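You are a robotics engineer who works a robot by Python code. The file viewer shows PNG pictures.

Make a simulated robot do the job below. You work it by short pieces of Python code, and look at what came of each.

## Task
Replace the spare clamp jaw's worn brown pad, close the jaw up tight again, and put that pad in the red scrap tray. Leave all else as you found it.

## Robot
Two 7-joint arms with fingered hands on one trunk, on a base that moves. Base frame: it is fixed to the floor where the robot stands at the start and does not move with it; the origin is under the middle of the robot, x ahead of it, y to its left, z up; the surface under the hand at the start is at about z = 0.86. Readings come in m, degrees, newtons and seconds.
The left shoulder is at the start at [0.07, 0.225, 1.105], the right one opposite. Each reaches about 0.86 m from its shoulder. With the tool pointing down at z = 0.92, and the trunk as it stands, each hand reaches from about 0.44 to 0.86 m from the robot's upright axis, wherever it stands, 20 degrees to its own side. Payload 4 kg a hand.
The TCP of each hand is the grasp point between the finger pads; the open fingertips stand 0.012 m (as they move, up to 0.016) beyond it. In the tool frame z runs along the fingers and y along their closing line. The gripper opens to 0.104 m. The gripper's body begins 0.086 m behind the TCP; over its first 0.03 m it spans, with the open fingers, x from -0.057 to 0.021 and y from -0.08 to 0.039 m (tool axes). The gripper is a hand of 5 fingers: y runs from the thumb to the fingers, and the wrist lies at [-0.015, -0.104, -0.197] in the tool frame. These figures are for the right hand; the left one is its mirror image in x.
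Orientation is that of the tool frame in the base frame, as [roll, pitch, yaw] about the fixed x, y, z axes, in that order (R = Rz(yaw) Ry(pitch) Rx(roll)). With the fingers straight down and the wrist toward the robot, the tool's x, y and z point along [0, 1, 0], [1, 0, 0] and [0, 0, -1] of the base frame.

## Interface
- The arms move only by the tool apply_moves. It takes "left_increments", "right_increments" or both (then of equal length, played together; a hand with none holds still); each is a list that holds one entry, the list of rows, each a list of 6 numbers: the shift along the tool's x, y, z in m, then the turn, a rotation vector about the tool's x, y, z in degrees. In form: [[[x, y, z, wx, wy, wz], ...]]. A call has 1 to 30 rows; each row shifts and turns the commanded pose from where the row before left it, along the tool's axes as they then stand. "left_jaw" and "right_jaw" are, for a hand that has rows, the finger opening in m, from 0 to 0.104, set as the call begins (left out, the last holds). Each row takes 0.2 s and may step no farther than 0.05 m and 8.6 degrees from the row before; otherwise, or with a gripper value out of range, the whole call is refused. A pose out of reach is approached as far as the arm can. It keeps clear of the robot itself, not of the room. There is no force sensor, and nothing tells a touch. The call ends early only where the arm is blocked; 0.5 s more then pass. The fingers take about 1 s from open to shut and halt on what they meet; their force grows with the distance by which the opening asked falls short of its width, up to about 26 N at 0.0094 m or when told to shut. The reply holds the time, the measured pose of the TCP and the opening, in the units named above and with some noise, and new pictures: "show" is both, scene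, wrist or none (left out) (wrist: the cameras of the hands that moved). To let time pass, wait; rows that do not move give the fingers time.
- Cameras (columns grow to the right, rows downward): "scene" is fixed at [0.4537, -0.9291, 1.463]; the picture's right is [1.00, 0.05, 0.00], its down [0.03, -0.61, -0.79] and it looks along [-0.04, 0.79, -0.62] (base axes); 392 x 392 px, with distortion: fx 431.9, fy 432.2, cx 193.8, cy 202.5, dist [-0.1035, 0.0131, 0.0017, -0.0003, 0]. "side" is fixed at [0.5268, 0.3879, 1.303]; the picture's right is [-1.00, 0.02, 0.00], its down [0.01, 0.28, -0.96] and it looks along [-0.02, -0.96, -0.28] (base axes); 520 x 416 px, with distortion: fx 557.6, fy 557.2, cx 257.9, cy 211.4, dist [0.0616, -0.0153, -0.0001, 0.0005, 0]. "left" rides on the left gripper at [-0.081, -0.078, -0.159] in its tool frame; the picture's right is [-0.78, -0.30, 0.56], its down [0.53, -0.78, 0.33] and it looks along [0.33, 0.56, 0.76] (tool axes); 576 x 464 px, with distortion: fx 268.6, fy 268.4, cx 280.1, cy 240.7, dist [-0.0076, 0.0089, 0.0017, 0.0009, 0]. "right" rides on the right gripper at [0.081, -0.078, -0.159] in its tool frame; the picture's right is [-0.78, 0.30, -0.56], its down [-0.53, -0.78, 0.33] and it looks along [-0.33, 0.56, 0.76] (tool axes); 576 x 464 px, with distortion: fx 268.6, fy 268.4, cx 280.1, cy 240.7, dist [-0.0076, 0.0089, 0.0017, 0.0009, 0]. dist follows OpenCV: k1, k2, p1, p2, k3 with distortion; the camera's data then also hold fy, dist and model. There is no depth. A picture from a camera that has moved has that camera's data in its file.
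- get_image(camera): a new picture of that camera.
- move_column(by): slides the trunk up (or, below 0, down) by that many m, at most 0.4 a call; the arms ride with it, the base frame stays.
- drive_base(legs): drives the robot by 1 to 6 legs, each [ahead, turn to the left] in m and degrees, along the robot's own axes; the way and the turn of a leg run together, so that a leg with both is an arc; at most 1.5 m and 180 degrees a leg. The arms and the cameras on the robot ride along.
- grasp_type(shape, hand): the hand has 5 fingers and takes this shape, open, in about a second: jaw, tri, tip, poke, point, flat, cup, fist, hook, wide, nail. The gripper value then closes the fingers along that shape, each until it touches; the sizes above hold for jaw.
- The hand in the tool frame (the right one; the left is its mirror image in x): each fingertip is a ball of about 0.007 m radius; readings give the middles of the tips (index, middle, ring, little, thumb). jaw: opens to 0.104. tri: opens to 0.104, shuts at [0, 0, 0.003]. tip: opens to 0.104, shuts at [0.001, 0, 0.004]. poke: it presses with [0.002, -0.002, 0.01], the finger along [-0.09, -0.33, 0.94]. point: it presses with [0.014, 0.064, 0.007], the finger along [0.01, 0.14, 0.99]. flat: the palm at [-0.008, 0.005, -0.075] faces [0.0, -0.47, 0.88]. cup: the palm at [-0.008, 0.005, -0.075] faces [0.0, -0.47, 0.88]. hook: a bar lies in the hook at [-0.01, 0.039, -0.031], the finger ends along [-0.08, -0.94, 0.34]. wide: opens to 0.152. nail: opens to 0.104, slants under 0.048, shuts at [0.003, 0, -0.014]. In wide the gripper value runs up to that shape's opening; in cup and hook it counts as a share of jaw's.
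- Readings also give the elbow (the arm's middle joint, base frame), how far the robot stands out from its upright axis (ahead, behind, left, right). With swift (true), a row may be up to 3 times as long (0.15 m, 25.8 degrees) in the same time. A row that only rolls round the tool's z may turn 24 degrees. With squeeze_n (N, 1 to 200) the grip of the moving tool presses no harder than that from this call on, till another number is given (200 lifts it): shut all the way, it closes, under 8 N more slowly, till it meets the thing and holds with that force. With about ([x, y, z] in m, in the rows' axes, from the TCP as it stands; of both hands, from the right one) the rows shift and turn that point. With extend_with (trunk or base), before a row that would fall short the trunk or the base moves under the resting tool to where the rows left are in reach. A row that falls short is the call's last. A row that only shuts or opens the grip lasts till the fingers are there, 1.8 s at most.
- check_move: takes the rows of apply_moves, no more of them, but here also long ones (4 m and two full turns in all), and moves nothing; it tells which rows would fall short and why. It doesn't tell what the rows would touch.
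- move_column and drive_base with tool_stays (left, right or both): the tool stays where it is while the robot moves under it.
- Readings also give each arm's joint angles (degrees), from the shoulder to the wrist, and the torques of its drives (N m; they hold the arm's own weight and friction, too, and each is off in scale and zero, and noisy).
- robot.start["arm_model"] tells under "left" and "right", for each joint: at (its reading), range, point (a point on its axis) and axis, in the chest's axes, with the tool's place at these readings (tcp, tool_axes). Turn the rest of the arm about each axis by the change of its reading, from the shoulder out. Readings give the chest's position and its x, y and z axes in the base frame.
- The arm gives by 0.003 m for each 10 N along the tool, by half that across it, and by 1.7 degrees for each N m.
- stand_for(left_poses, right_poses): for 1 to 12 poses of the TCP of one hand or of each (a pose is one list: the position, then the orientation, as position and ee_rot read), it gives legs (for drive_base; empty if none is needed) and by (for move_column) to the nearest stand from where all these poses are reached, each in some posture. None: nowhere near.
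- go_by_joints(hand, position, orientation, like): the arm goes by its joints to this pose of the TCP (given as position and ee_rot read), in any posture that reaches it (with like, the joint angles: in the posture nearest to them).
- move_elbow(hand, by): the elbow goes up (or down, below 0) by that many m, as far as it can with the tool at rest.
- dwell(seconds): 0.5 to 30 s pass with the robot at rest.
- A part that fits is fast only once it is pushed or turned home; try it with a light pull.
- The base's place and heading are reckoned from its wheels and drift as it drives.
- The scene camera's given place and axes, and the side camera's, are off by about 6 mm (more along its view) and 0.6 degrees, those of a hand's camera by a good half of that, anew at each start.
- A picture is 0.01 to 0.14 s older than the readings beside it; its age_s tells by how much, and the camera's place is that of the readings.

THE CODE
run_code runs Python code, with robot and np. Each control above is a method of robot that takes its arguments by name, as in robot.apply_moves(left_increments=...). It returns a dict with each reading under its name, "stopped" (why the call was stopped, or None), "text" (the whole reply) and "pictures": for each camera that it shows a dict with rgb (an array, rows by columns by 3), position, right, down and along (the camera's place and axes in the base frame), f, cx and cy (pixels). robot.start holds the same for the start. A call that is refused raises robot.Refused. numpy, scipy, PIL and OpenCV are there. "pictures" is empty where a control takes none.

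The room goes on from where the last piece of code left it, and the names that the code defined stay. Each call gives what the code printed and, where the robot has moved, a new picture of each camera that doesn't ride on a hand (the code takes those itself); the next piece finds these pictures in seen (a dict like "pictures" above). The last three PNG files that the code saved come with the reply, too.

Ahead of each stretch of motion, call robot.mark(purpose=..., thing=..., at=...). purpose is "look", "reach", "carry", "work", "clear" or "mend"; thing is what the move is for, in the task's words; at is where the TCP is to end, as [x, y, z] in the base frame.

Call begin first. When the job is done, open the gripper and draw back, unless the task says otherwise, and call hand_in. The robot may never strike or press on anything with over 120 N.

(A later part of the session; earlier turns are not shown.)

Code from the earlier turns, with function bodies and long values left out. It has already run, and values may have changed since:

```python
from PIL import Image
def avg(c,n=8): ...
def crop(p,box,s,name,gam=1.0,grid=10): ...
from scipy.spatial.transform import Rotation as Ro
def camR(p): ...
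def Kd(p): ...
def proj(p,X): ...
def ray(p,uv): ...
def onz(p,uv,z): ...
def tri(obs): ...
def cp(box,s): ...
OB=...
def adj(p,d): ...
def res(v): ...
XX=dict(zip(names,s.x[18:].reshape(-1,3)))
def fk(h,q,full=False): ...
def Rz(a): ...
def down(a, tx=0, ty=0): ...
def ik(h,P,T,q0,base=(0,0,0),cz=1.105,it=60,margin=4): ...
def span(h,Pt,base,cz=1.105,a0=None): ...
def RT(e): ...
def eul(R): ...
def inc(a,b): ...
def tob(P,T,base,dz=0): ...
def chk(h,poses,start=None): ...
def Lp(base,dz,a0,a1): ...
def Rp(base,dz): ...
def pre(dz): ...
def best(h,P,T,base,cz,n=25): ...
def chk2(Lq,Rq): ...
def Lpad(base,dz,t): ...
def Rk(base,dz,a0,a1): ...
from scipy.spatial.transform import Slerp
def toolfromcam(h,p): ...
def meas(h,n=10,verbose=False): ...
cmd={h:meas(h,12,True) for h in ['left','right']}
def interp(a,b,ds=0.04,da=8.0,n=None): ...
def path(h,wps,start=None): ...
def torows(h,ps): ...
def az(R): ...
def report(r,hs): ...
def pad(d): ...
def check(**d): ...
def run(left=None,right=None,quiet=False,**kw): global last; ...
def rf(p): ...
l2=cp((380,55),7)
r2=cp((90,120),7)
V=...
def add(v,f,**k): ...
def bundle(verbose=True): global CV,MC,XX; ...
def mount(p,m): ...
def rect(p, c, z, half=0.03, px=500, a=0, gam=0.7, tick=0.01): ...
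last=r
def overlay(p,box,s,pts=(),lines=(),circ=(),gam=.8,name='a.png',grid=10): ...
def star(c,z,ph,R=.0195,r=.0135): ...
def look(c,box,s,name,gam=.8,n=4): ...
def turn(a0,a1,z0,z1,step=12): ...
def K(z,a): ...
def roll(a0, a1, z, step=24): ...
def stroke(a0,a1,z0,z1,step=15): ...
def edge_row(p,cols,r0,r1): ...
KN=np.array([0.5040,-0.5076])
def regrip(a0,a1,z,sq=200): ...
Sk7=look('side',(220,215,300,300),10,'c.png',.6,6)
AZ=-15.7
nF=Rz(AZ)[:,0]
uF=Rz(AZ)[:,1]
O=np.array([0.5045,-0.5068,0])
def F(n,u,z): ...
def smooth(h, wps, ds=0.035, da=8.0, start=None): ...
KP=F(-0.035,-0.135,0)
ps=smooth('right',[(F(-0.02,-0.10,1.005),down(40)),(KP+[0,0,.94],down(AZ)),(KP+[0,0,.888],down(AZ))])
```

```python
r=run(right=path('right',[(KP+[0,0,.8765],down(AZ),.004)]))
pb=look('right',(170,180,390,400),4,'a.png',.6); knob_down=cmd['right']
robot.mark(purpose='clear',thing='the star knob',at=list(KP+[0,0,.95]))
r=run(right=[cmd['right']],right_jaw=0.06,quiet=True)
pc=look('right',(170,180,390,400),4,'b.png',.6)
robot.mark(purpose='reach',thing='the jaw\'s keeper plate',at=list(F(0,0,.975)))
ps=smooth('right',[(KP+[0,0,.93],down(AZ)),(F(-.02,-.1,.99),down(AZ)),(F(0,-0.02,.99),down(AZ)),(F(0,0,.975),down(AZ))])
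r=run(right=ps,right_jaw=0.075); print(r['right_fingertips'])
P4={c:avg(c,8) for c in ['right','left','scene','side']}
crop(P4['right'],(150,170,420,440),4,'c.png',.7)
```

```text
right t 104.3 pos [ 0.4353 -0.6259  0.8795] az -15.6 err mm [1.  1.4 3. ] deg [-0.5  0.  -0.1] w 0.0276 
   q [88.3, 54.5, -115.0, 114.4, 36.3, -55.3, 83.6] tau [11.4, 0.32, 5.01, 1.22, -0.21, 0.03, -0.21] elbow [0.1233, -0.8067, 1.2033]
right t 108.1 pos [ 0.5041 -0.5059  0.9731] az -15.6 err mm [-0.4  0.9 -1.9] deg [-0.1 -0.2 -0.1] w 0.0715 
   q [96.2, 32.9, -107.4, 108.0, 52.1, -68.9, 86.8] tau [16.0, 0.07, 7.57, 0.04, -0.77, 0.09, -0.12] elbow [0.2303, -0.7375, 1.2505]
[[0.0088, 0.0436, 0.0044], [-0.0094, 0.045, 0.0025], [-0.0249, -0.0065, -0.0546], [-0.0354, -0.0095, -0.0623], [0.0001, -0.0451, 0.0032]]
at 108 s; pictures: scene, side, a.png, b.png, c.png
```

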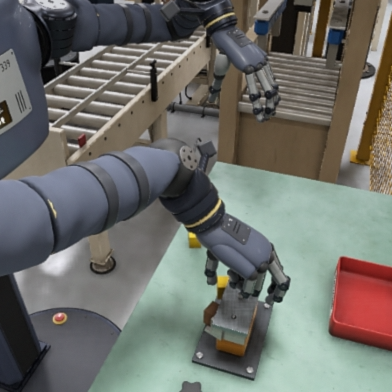

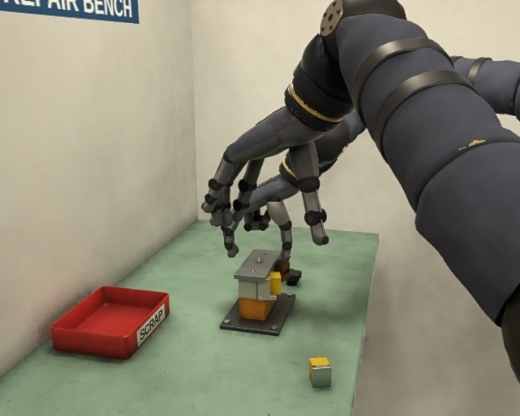

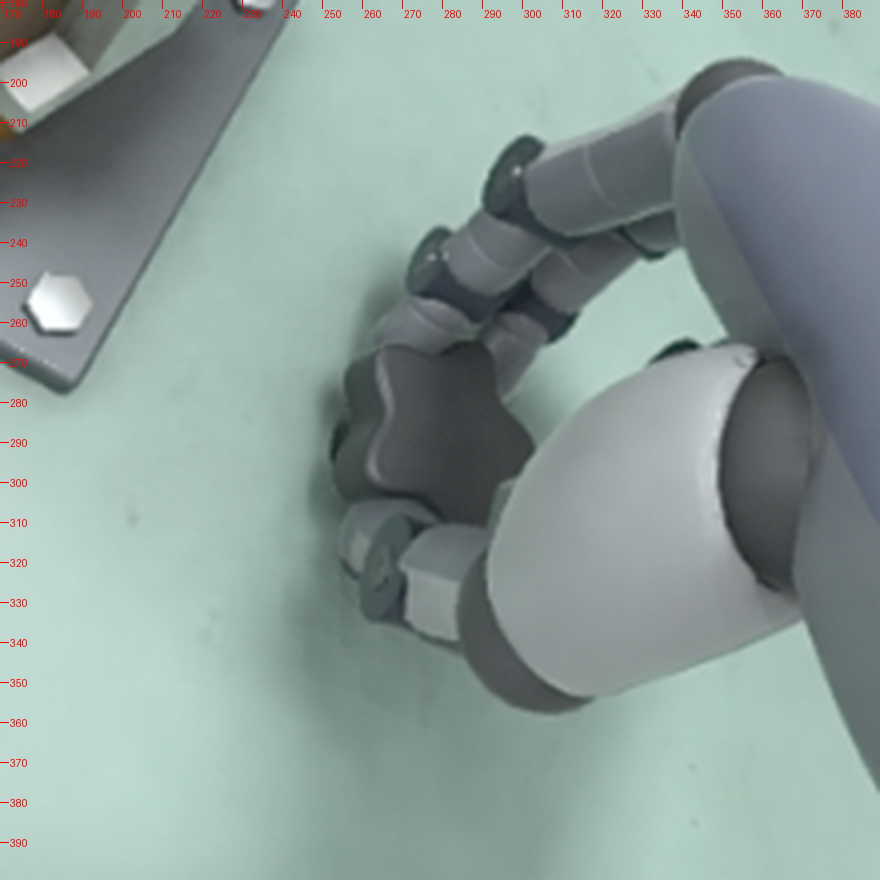

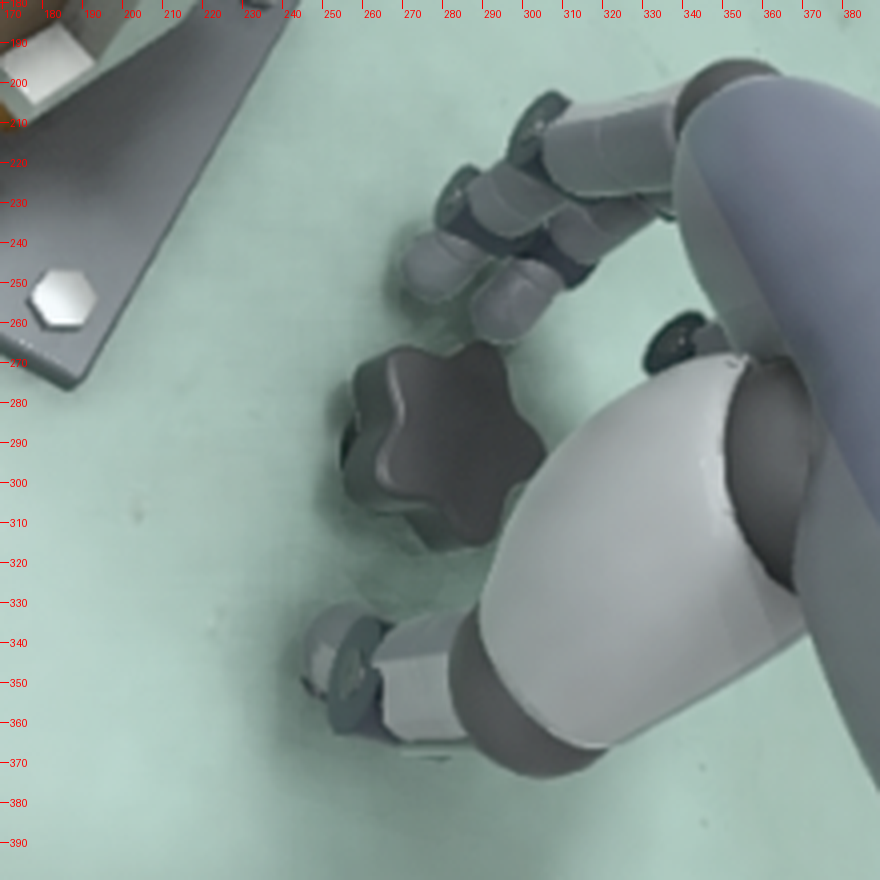

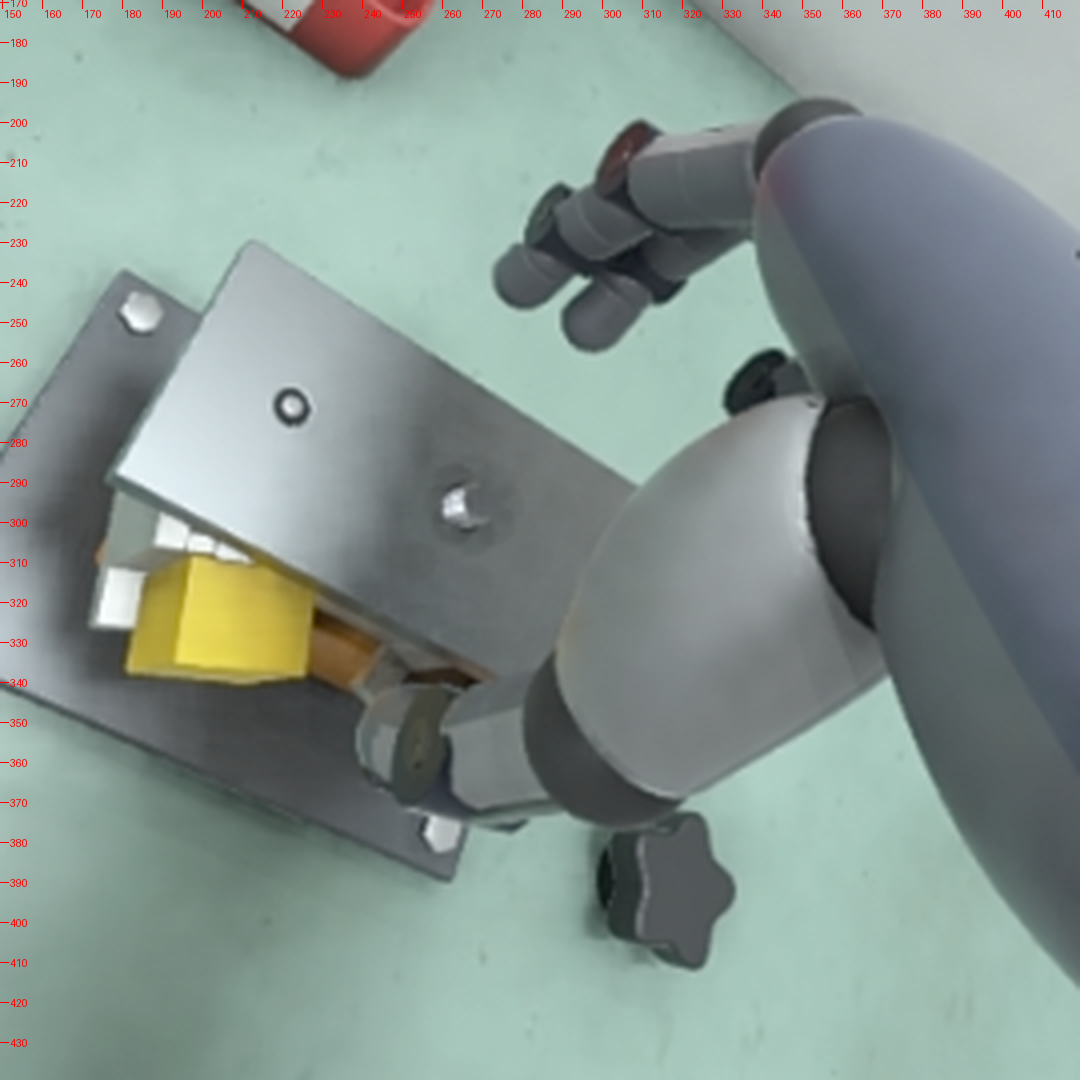

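```python
def toF(X): X=np.array(X)-O; return np.array([X@nF,X@uF,X[2]])
for k,v in XX.items(): print(k,(toF(v)*1e3).round(1),end='; ')
print()
r=run(right=path('right',[(F(0,0,.9505),down(AZ),.009)]),right_jaw=0.072)
pre_pl=avg('right',6)
r=run(right=[cmd['right']],right_jaw=0.0,squeeze_n=16); print(r['right_fingertips'])
P5={c:avg(c,8) for c in ['right','left','scene','side']}
crop(P5['right'],(150,170,420,440),4,'a.png',.7); crop(P5['side'],(215,215,305,305),10,'b.png',.6); crop(P5['left'],(370,30,530,190),6,'c.png',.7)
```

```text
A [-26.1  61.5 949.9]; B [ 26.   61.5 950.1]; D [-25.3 -61.6 950.2]; dw1 [  0.4  40.  951.1]; dw2 [  0.2 -39.7 951.6]; b++ [ 38.2  64.7 868.3]; b-+ [-41.4  64.7 868.2]; b-- [-41.8 -64.6 868.3]; c++ [ 47.8  73.9 863.4]; c-+ [-51.5  74.2 862.5]; c-- [-51.3 -74.2 863.4]; knob [ -1.    0.5 976.7]; y1 [-46.   36.3 942.3]; y2 [-39.   13.8 942.5]; br1 [-38.4 -14.4 942. ]; br2 [-45.9 -36.3 942. ]; s-- [-139.1  165.4  885.3]; s+- [-116.9  174.5  885.8]; s++ [-123.5  191.3  885. ]; s-+ [-146.   181.9  885.2]; C [ 26.1 -61.6 950.3]; br3 [-24.1 -18.4 942.3]; y3 [-29.9  41.9 942.4]; y4 [-27.   17.9 945.4]; br4 [-31.2 -41.3 942.5]; b+- [ 38.  -64.8 868.9]; 
right t 109.0 pos [ 0.5052 -0.5049  0.9502] az -15.6 err mm [ 0.7  1.9 -0.3] deg [-0.1 -0.1 -0.1] w 0.0697 
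   q [93.4, 32.4, -108.2, 106.8, 49.0, -67.6, 87.9] tau [15.59, -0.42, 6.92, 0.33, -0.67, 0.01, -0.15] elbow [0.2304, -0.7311, 1.237]
right t 110.3 pos [ 0.5053 -0.505   0.9504] az -15.6 err mm [ 0.8  1.8 -0.1] deg [-0.2 -0.1 -0.1] w 0.0499 
   q [93.4, 32.4, -108.2, 106.8, 49.0, -67.7, 87.9] tau [15.83, 0.18, 7.21, -0.32, -0.46, -0.02, -0.21] elbow [0.2304, -0.7311, 1.237]
[[0.0091, 0.0307, 0.0038], [-0.0093, 0.0313, 0.004], [-0.0249, -0.0065, -0.0546], [-0.0354, -0.0095, -0.0623], [0.0003, -0.0339, 0.0025]]
at 110 s; pictures: scene, side, a.png, b.png, c.png
```

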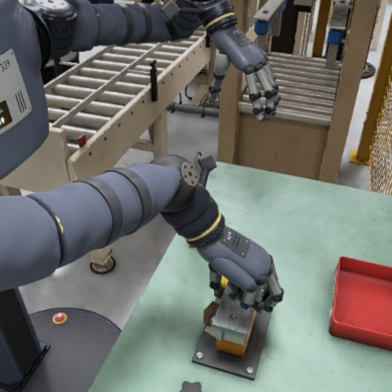

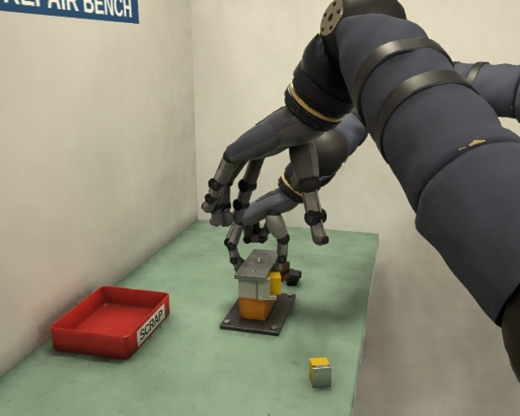

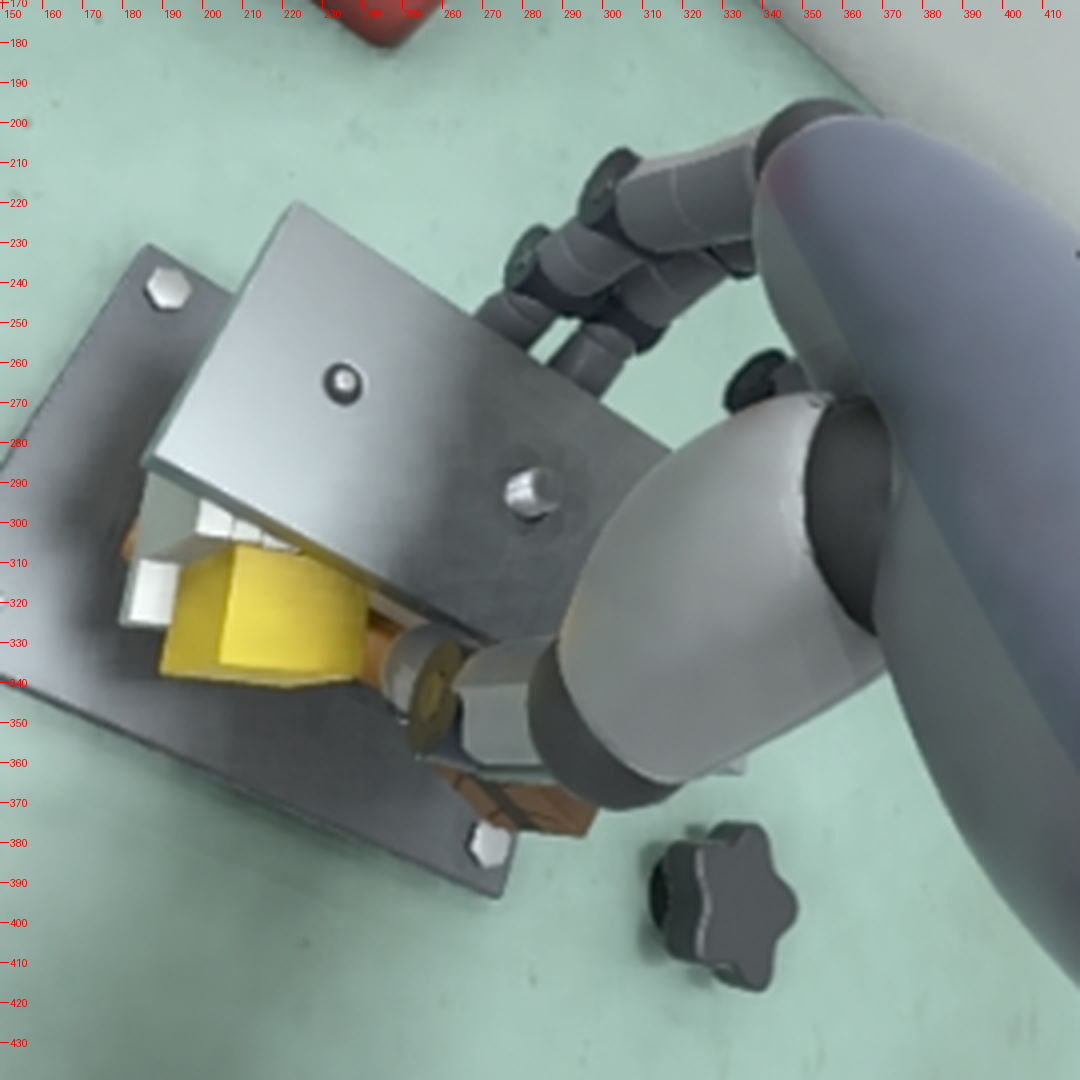

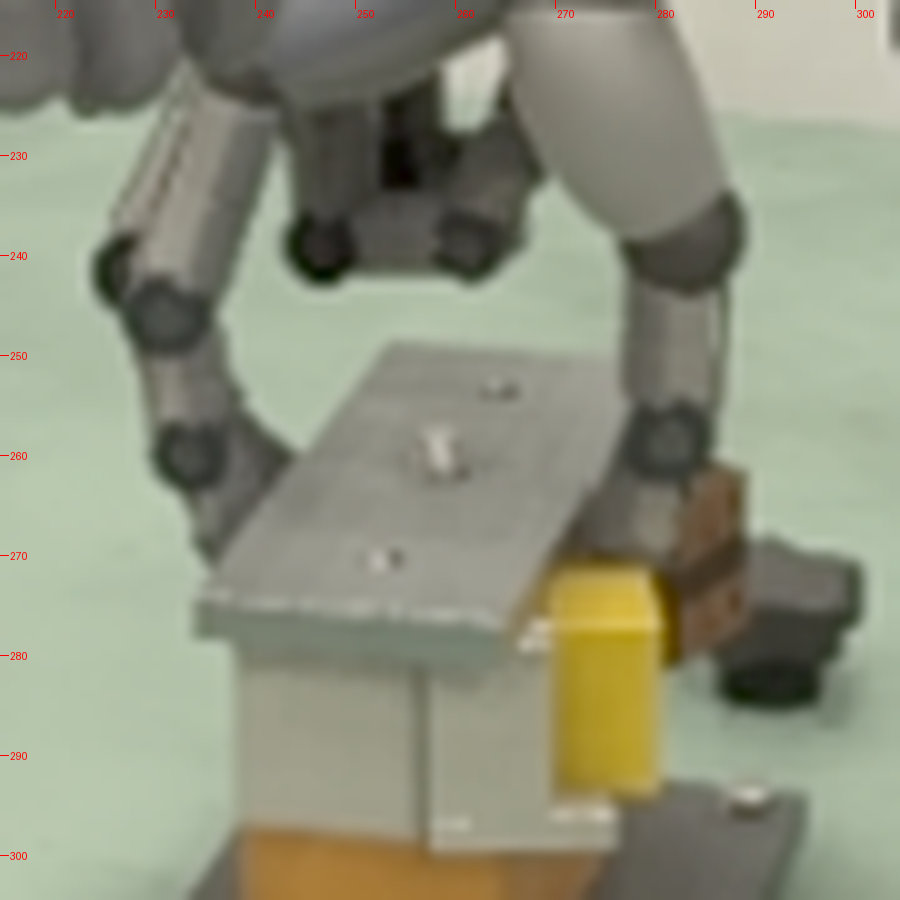

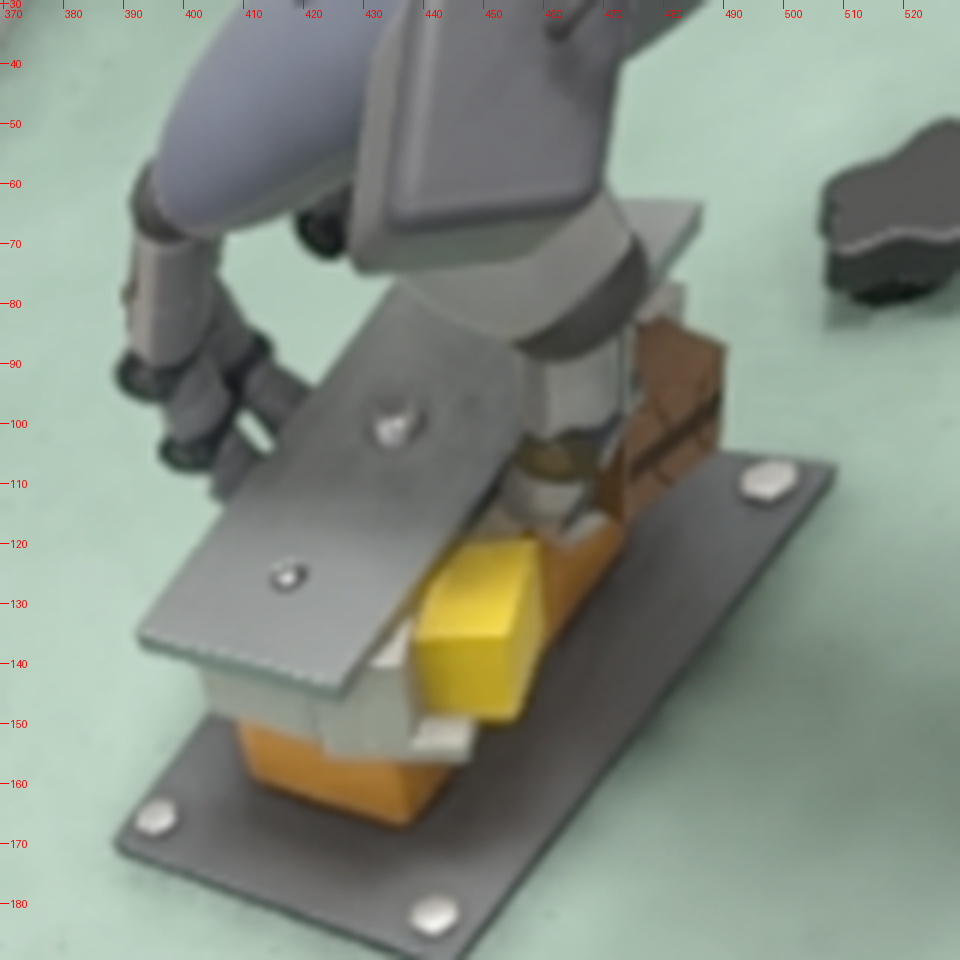

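```python
plate_home=cmd['right']
robot.mark(purpose='carry',thing='the keeper plate, off the jaw',at=list(F(0,0,.9685)))
r=run(right=path('right',[(F(0,0,.9685),down(AZ),.003)])); print(r['right_fingertips'])
P6={c:avg(c,8) for c in ['right','left','scene','side']}
crop(P6['right'],(150,170,420,440),4,'a.png',.7); crop(P6['side'],(215,215,305,305),10,'b.png',.6); crop(P6['left'],(370,30,530,190),6,'c.png',.7)
```

```text
right t 111.9 pos [ 0.5032 -0.5056  0.9696] az -15.6 err mm [-1.3  1.2  1.1] deg [-0.2 -0.1 -0.1] w 0.0456 
   q [96.9, 32.8, -108.4, 107.9, 52.3, -68.2, 87.3] tau [16.46, 0.03, 8.1, -0.56, -0.7, -0.09, -0.18] elbow [0.228, -0.7374, 1.2476]
[[0.0091, 0.03, 0.0039], [-0.0096, 0.0298, 0.0028], [-0.025, -0.005, -0.0648], [-0.0372, -0.0062, -0.0697], [-0.0003, -0.0316, 0.0023]]
at 112 s; pictures: scene, side, a.png, b.png, c.png
```

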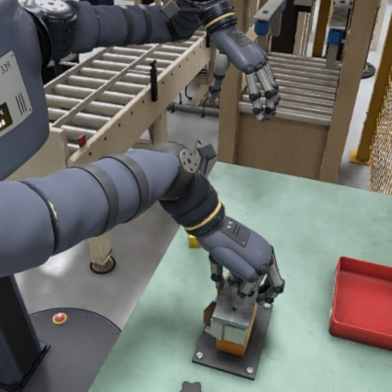

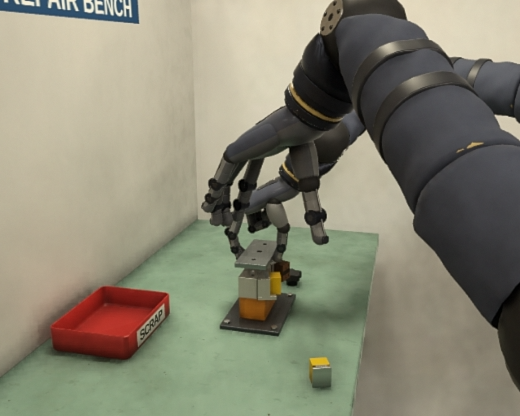

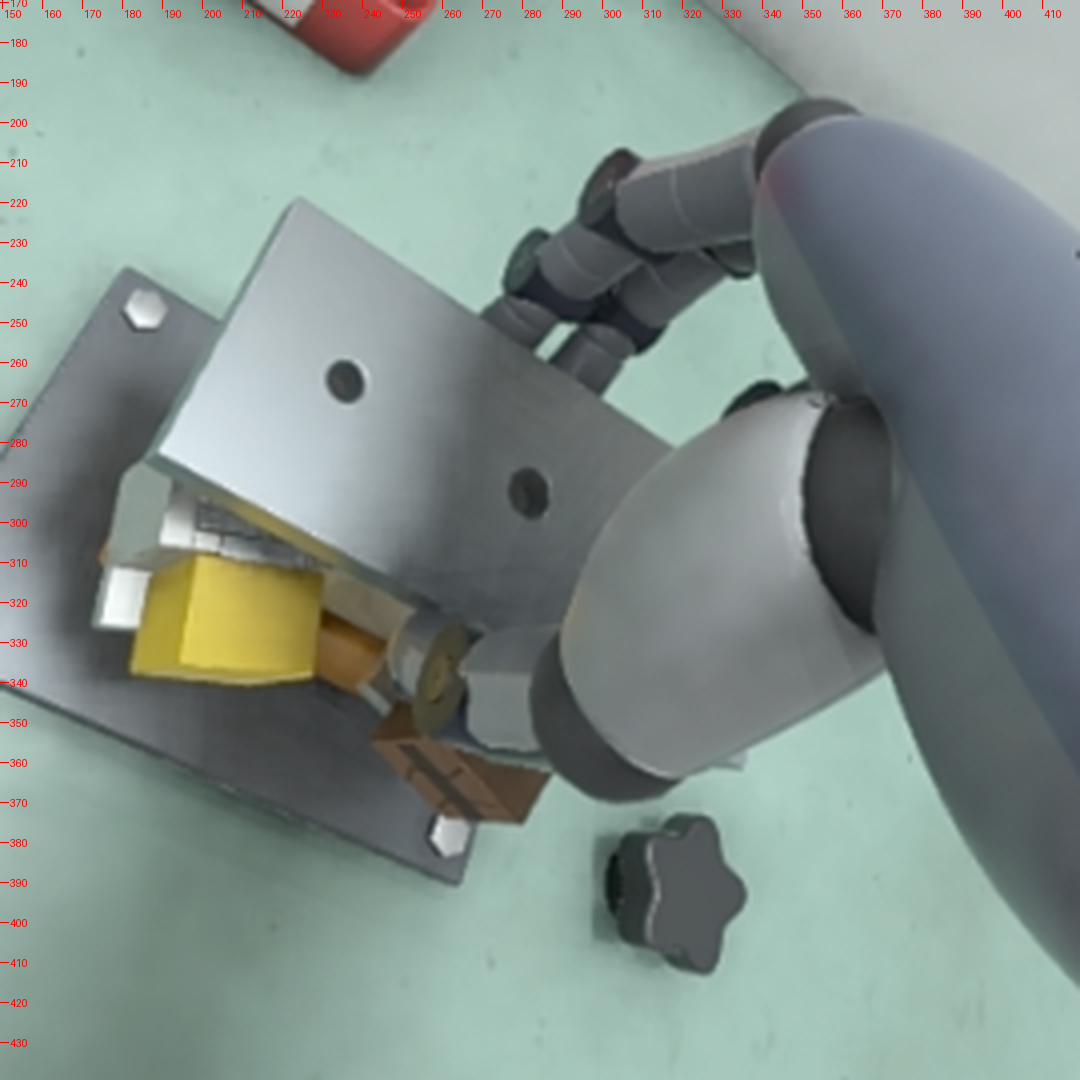

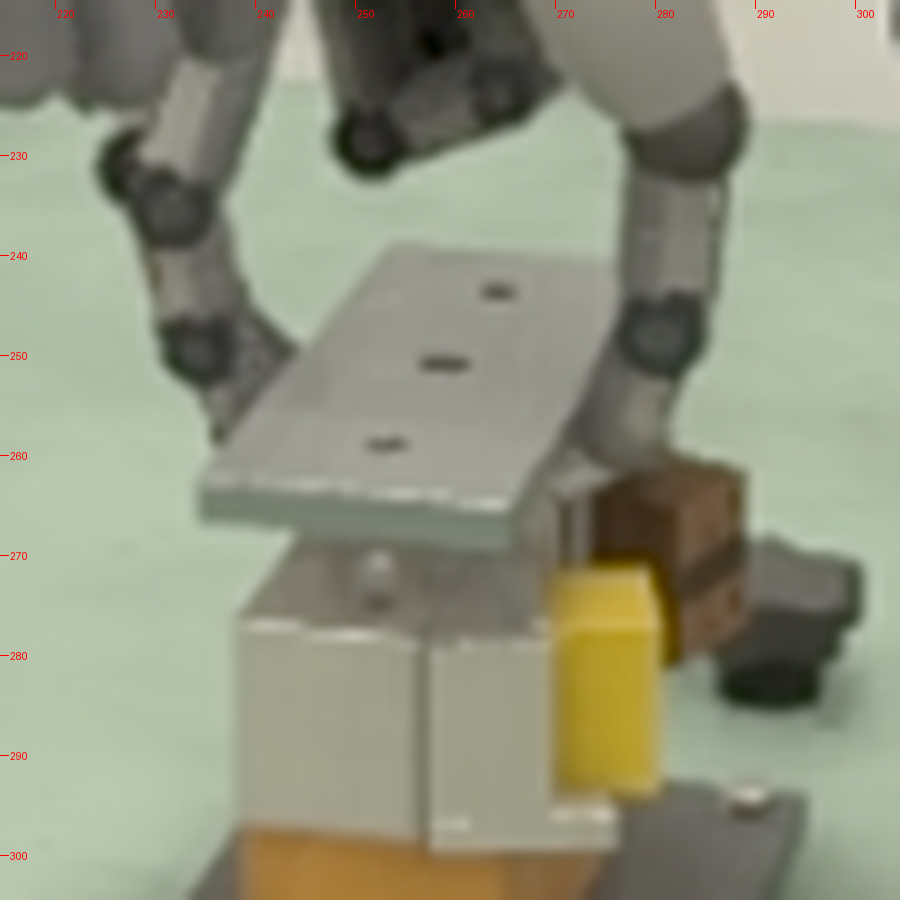

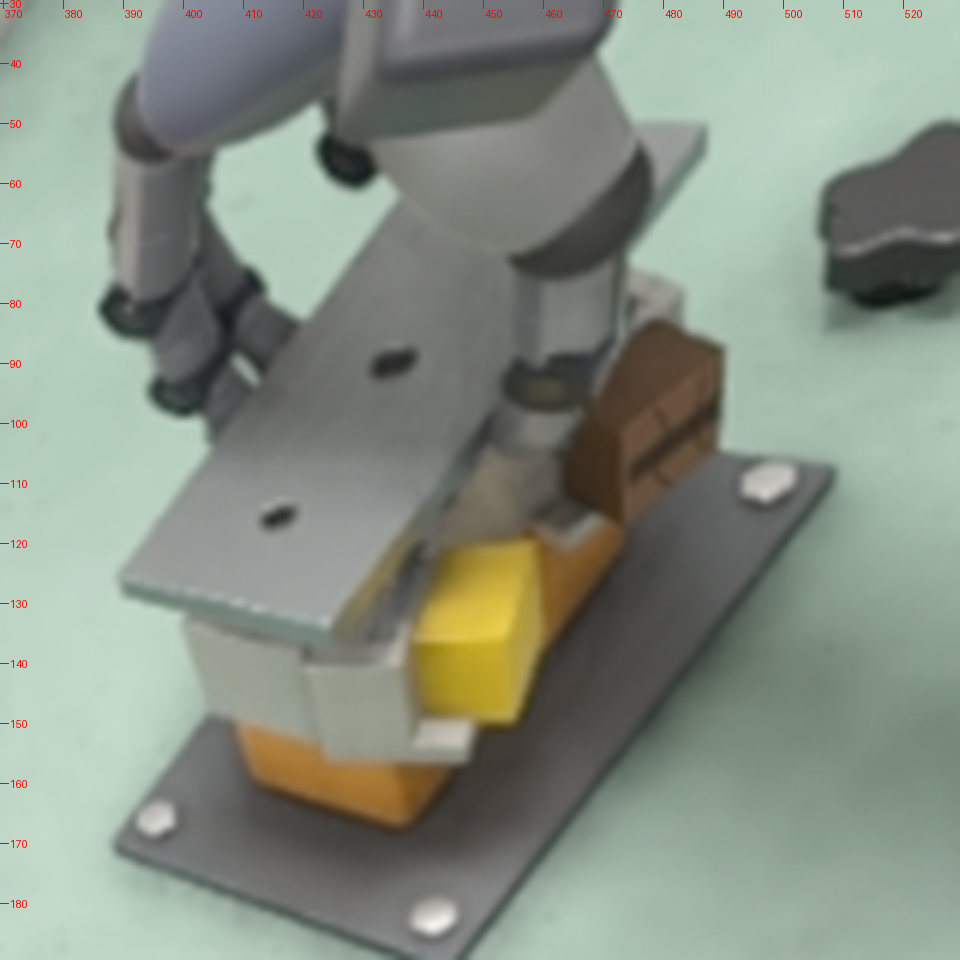

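```python
BC=F(-0.0349,-0.0276,0); AB=AZ-108
robot.mark(purpose='reach',thing='the worn brown pad',at=list(BC+[0,0,.975]))
r=robot.grasp_type(shape='tip',hand='left'); print(r['left_fingertips'],r['left_gripper_width'],r['left_position'],meas('left',1)[0],cmd['left'][0],r['right_gripper_width'])
def BG(z,dx=-0.003,dy=0,a=None):
    R=down(AB if a is None else a); return (BC+R@[dx,dy,0]+[0,0,z],R)
HOLD=(F(0.03,-0.22,1.0),down(AZ+33))
pr=smooth('right',[(F(0,-0.012,.99),down(AZ)),(F(0.01,-0.1,1.0),down(AZ+14)),HOLD],ds=.03,da=6)
pl=[cmd['left']]*3+smooth('left',[(F(-0.05,0.08,1.05),down(-95)),BG(1.0),BG(.975)])
print(len(pr),len(pl)); check(left=pl,right=pr)
```

```text
[[-0.0017, 0.0583, 0.0031], [0.0088, -0.0035, -0.0449], [0.0251, -0.0069, -0.0521], [0.0372, -0.0088, -0.0571], [-0.0002, -0.0586, 0.0022]] 0.1032 [0.4964, -0.1978, 1.1199] [ 0.4931 -0.1987  1.1181] [ 0.4955 -0.1991  1.1197] 0.0456
9 16
check: every row is in reach
at 113 s; pictures: scene, side
```

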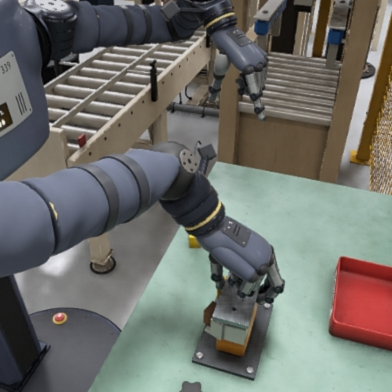

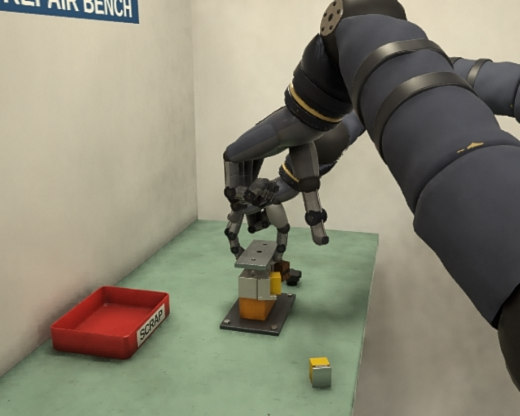

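```python
r=run(left=pl,right=pr,left_jaw=0.04); print(r['left_fingertips'],r['right_fingertips'])
P7={c:avg(c,10) for c in ['right','left','scene','side']}
Image.fromarray(np.hstack([P7['left']['rgb'],P7['right']['rgb']])).save('c.png')
crop(P7['left'],(190,190,410,410),5,'a.png',.8)
uv=proj(P7['right'],BC+[0,0,.94])[0].astype(int); print(uv)
crop(P7['right'],(max(0,uv[0]-60),uv[1]-70,uv[0]+70,uv[1]+60),8,'b.png',.8)
```

```text
left t 117.1 pos [ 0.4605 -0.5222  0.9743] az -123.7 err mm [-0.4  0.1 -0.7] deg [ 0.1 -0.2  0. ] w 0.0397 
   q [68.9, 1.3, -63.4, 64.6, 88.6, -80.0, -52.8] tau [18.57, -2.21, 4.79, 1.84, 0.62, 0.5, -0.1] elbow [0.4079, -0.161, 1.1164]
right t 117.1 pos [ 0.4742 -0.7271  1.0004] az 17.1 err mm [ 0.4 -0.4  0.4] deg [ 0.1 -0.1  0.2] w 0.0448 
   q [98.0, 63.5, -105.8, 93.1, 95.9, -44.4, -4.9] tau [14.08, -1.83, 8.93, -0.02, 0.15, 0.73, -0.14] elbow [0.0754, -0.8237, 1.2445]
[[0.0005, 0.0267, 0.004], [0.0083, -0.0043, -0.0467], [0.0247, -0.0076, -0.0555], [0.0371, -0.008, -0.0628], [0.0003, -0.028, 0.003]] [[0.0091, 0.03, 0.0039], [-0.0096, 0.0298, 0.0028], [-0.0251, -0.0041, -0.0661], [-0.0372, -0.0062, -0.0697], [-0.0003, -0.0316, 0.0023]]
[ 46 122]
at 117 s; pictures: scene, side, c.png, a.png, b.png
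```

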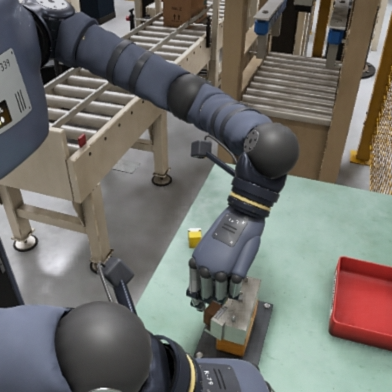

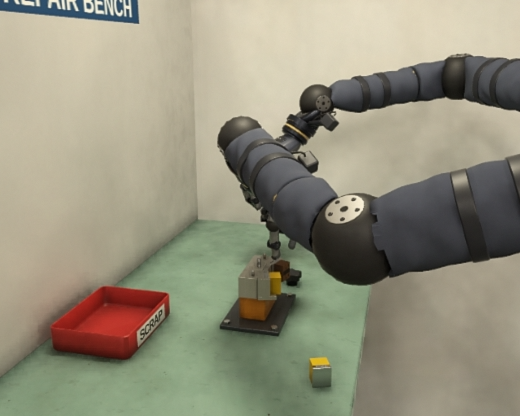

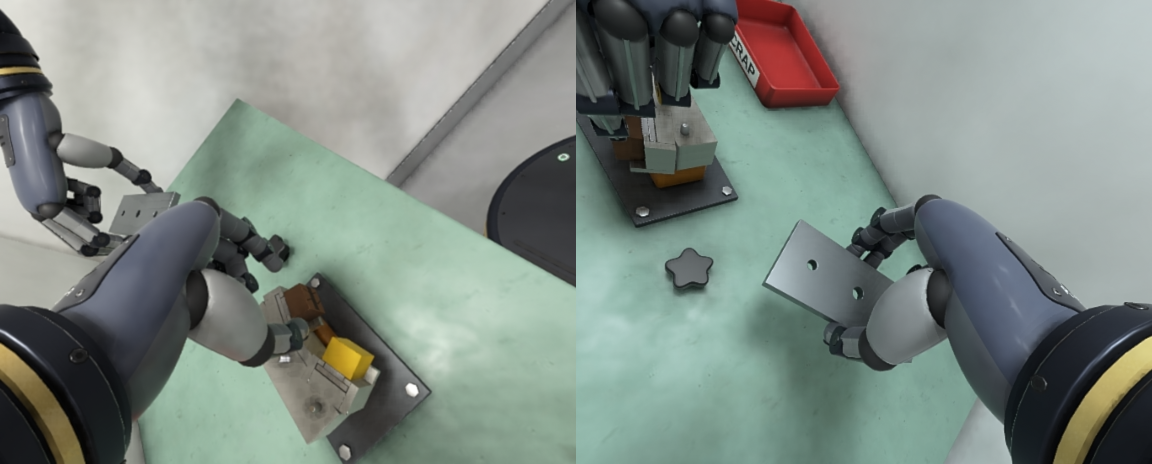

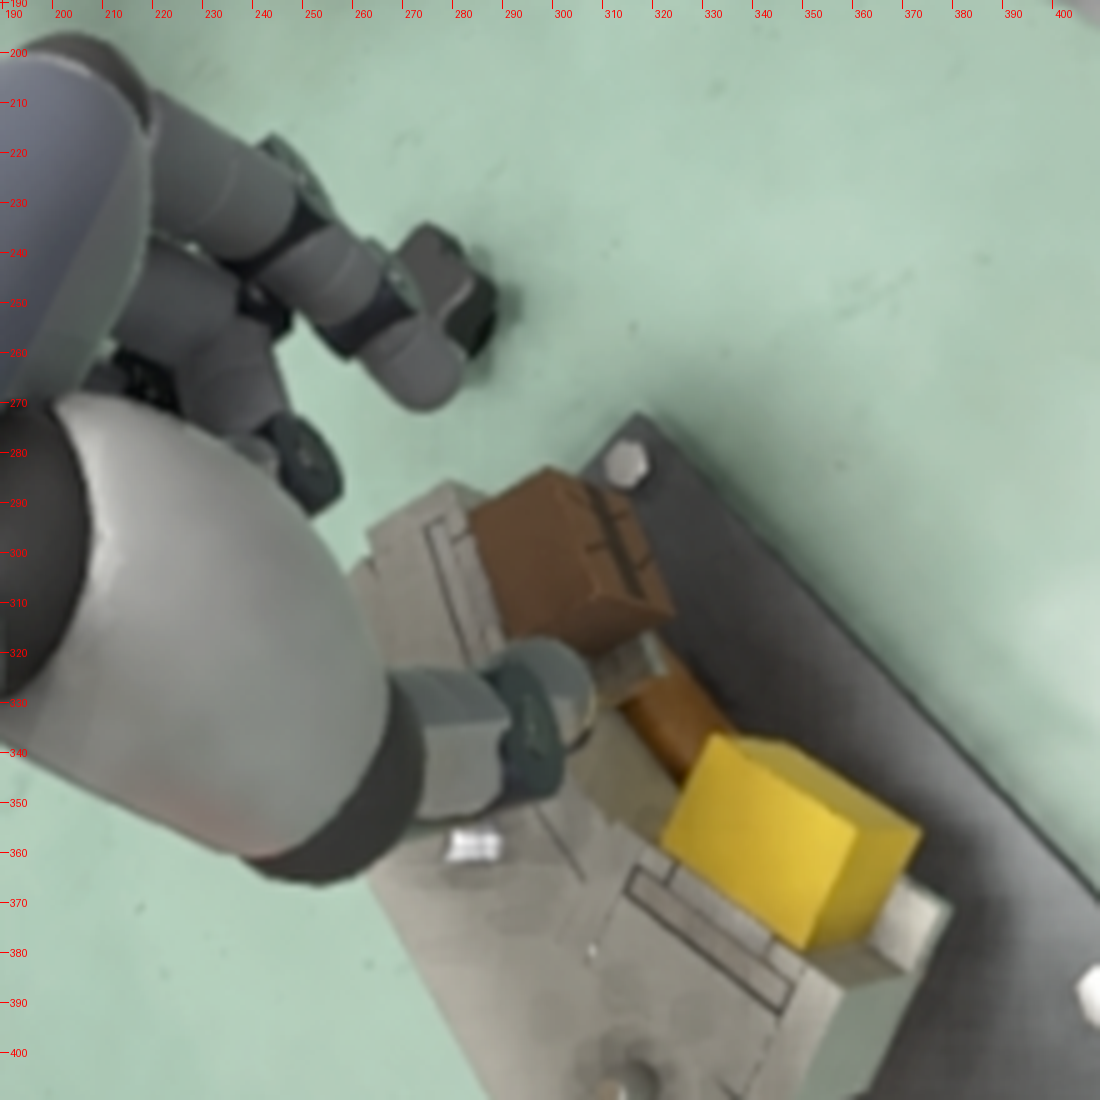

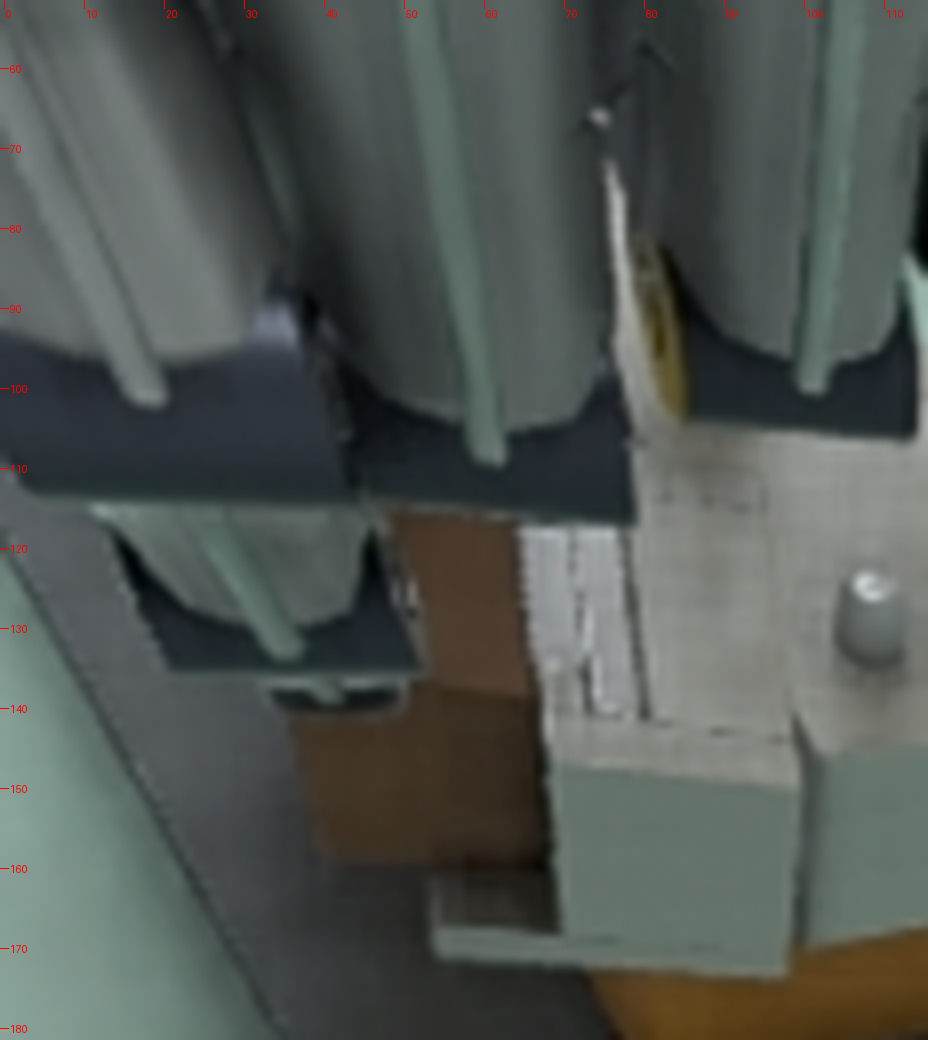

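```python
P7['left']=avg('left',16); P7['right']=avg('right',16)
crop(P7['left'],(255,265,335,345),13,'a.png',.7,5)
crop(P7['left'],(305,330,385,420),12,'b.png',.9,5)
crop(P7['left'],(280,370,440,464),7,'c.png',.8,10)
```

```text
at 117 s; pictures: a.png, b.png, c.png
```

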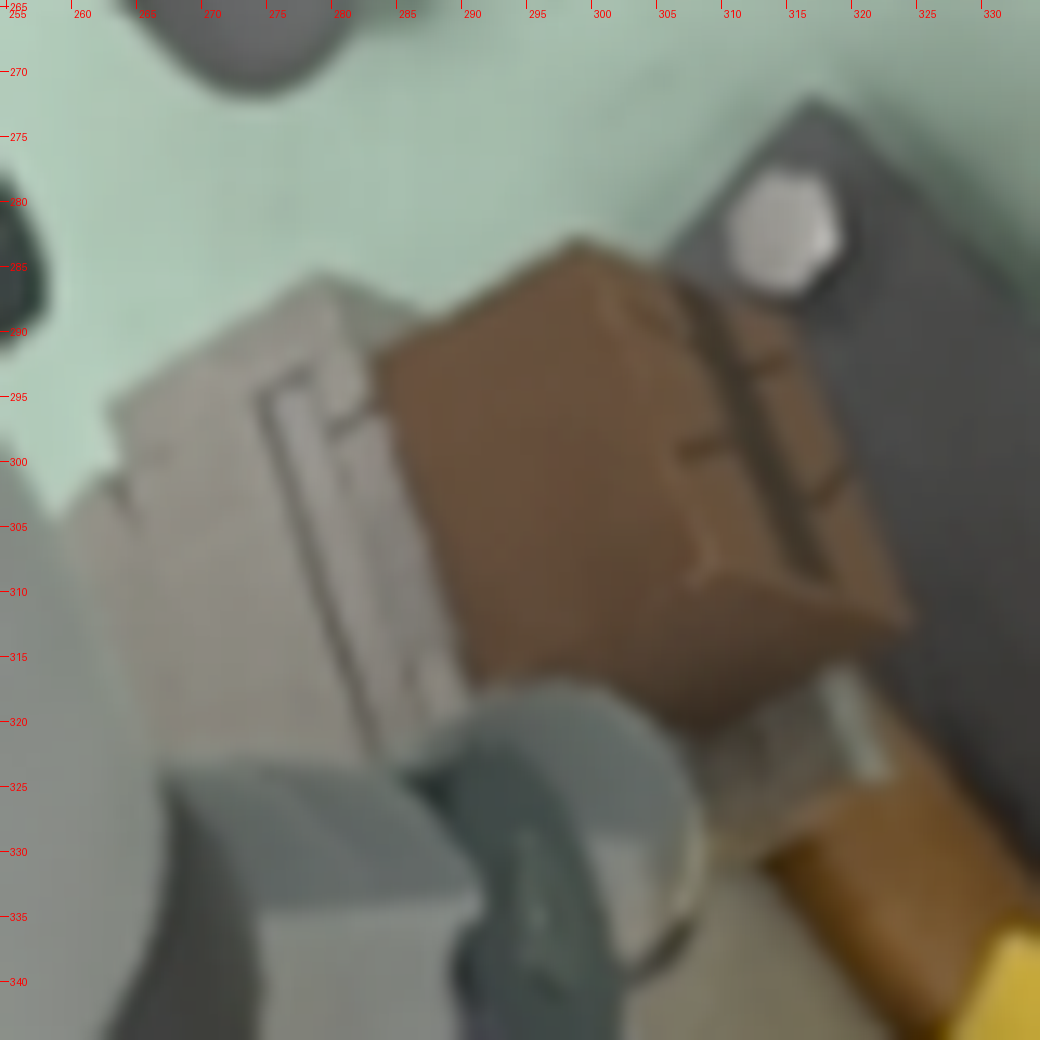

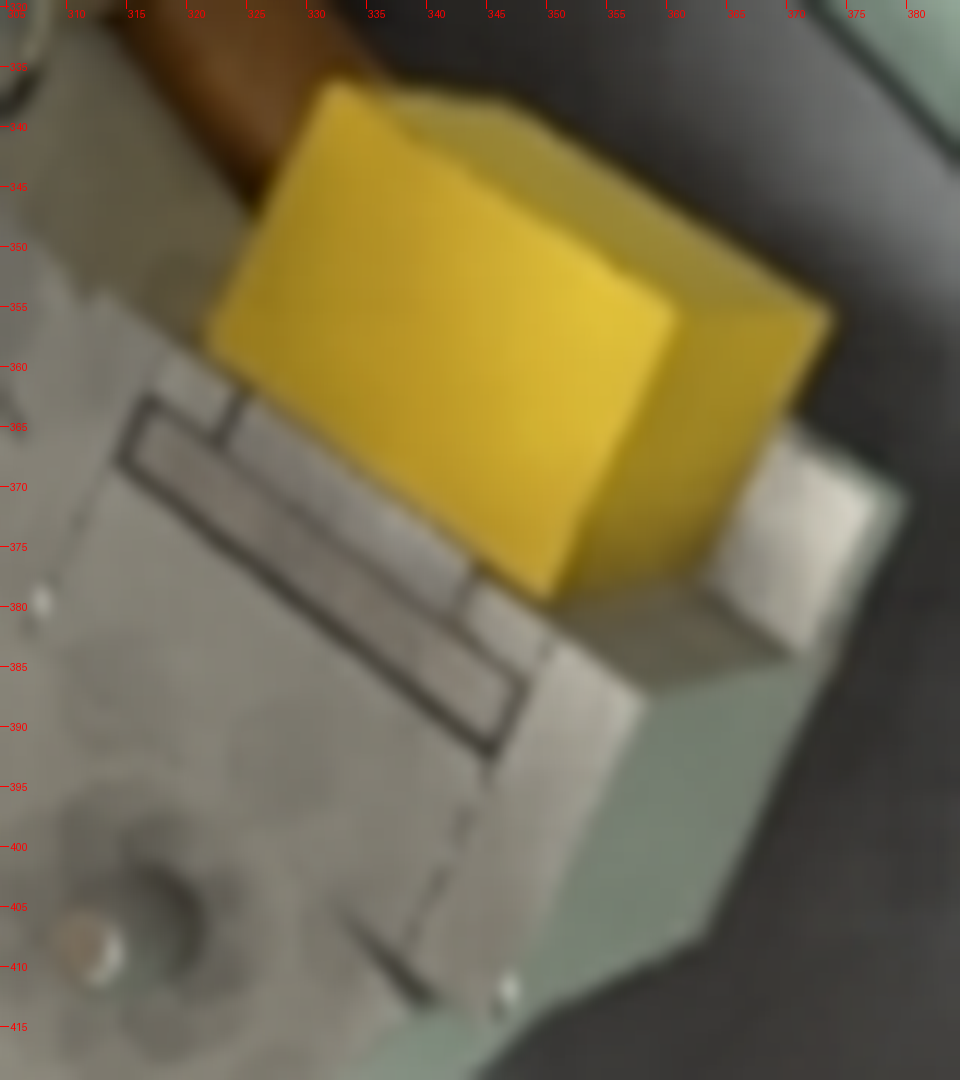

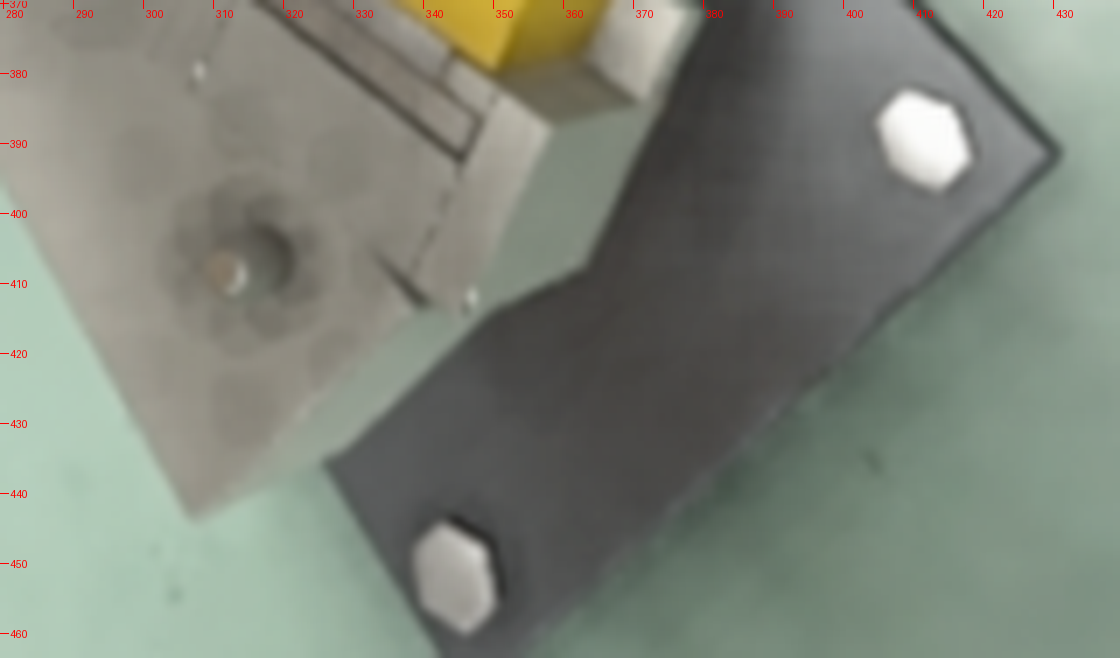

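```python
V['L7']=(P7['left'],'left'); V['R7']=(P7['right'],'right'); V['R6']=(P6['right'],'right')
del OB['y4']['right']
add('L7',cp((255,265),13),br2=(580,232),br1=(703,578),br4=(372,355),br3=(470,690),br1b=(918,618),SB1=(320,268),SB2=(104,405),bMM=(782,230),cMM=(812,95))
add('L7',cp((305,330),12),y2=(328,78),y1=(680,312),y3=(550,603),y4=(198,338),y1b=(836,312),y2b=(505,100),SY1=(647,700),dw1=(85,945))
add('L7',cp((280,370),7),bMP=(925,138),bPP=(455,577),cMP=(1055,152))
add('R7',cp((0,52),8),br4=(535,697),SB1=(552,757),SB2=(797,787),dw2=(870,583))
add('R6',cp((150,170),4),y1=(180,664),y2=(313,676),y3=(196,556),y4=(323,574),y1b=(130,672),bPP=(146,307),bMM=(447,836),cPP=(127,266),cMM=(459,886),br2=(524,823),SY1=(161,545))
add('R2',r2,y1b=(300,513),y2b=(447,561)); add('L2',l2,br1b=(657,432),y1b=(530,665))
crop(P7['right'],(20,140,190,240),6,'b.png',.8)
bundle(False); print(MC)
for k,v in XX.items(): print(k,(toF(v)*1e3).round(1),'%.1f'%max(np.abs(proj(CV[c],v)[0]-uv).max() for c,uv in OB[k].items()),end='; ')
Image.fromarray(rect(CV['L7'],F(-0.02,0,0),.9425,half=.06,px=1080,a=AZ,gam=.8)).save('a.png')
```

```text
{'left': array([ 0.0021,  0.0002, -0.0024, -0.0014,  0.0069,  0.0003]), 'right': array([-0.001 , -0.0003, -0.0016, -0.0021,  0.0017, -0.0016])}
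A [-27.   61.2 949.5] 0.9; B [ 25.2  61.3 949.6] 0.4; D [-25.9 -62.2 949.8] 0.3; dw1 [ -0.3  39.5 950.6] 0.3; dw2 [ -0.6 -40.1 951.3] 0.4; b++ [ 37.5  64.6 867.7] 0.2; b-+ [-42.5  64.5 867.5] 0.4; b-- [-42.6 -65.1 867.7] 0.6; c++ [ 47.   73.7 862.8] 0.3; c-+ [-52.1  73.6 861.6] 0.4; c-- [-51.8 -74.9 862.8] 0.7; knob [ -1.7   0.1 976.3] 0.8; y1 [-47.   36.  941.8] 0.4; y2 [-39.7  13.4 941.9] 0.3; br1 [-39.1 -14.8 941.5] 1.1; br2 [-46.6 -36.9 941.6] 0.9; s-- [-140.3  165.1  884.7] 0.3; s+- [-118.   174.3  885.2] 0.2; s++ [-124.7  191.1  884.4] 0.1; s-+ [-147.2  181.7  884.6] 0.1; C [ 25.5 -62.2 949.9] 0.2; br3 [-23.  -20.3 940.8] 1.7; y3 [-30.7  41.7 941.9] 0.3; y4 [-22.1  17.8 938. ] 0.9; br4 [-30.5 -42.2 941.5] 1.2; b+- [ 37.5 -65.2 868.3] 0.1; br1b [-40.8 -13.2 915.6] 0.4; SB1 [-31.6 -49.2 942.4] 0.1; SB2 [-13.4 -55.1 942. ] 0.2; y1b [-46.9  36.  911.5] 0.3; y2b [-40.   13.2 912.6] 0.1; SY1 [-33.1  48.9 946.4] 0.2;
at 117 s; pictures: b.png, a.png
```

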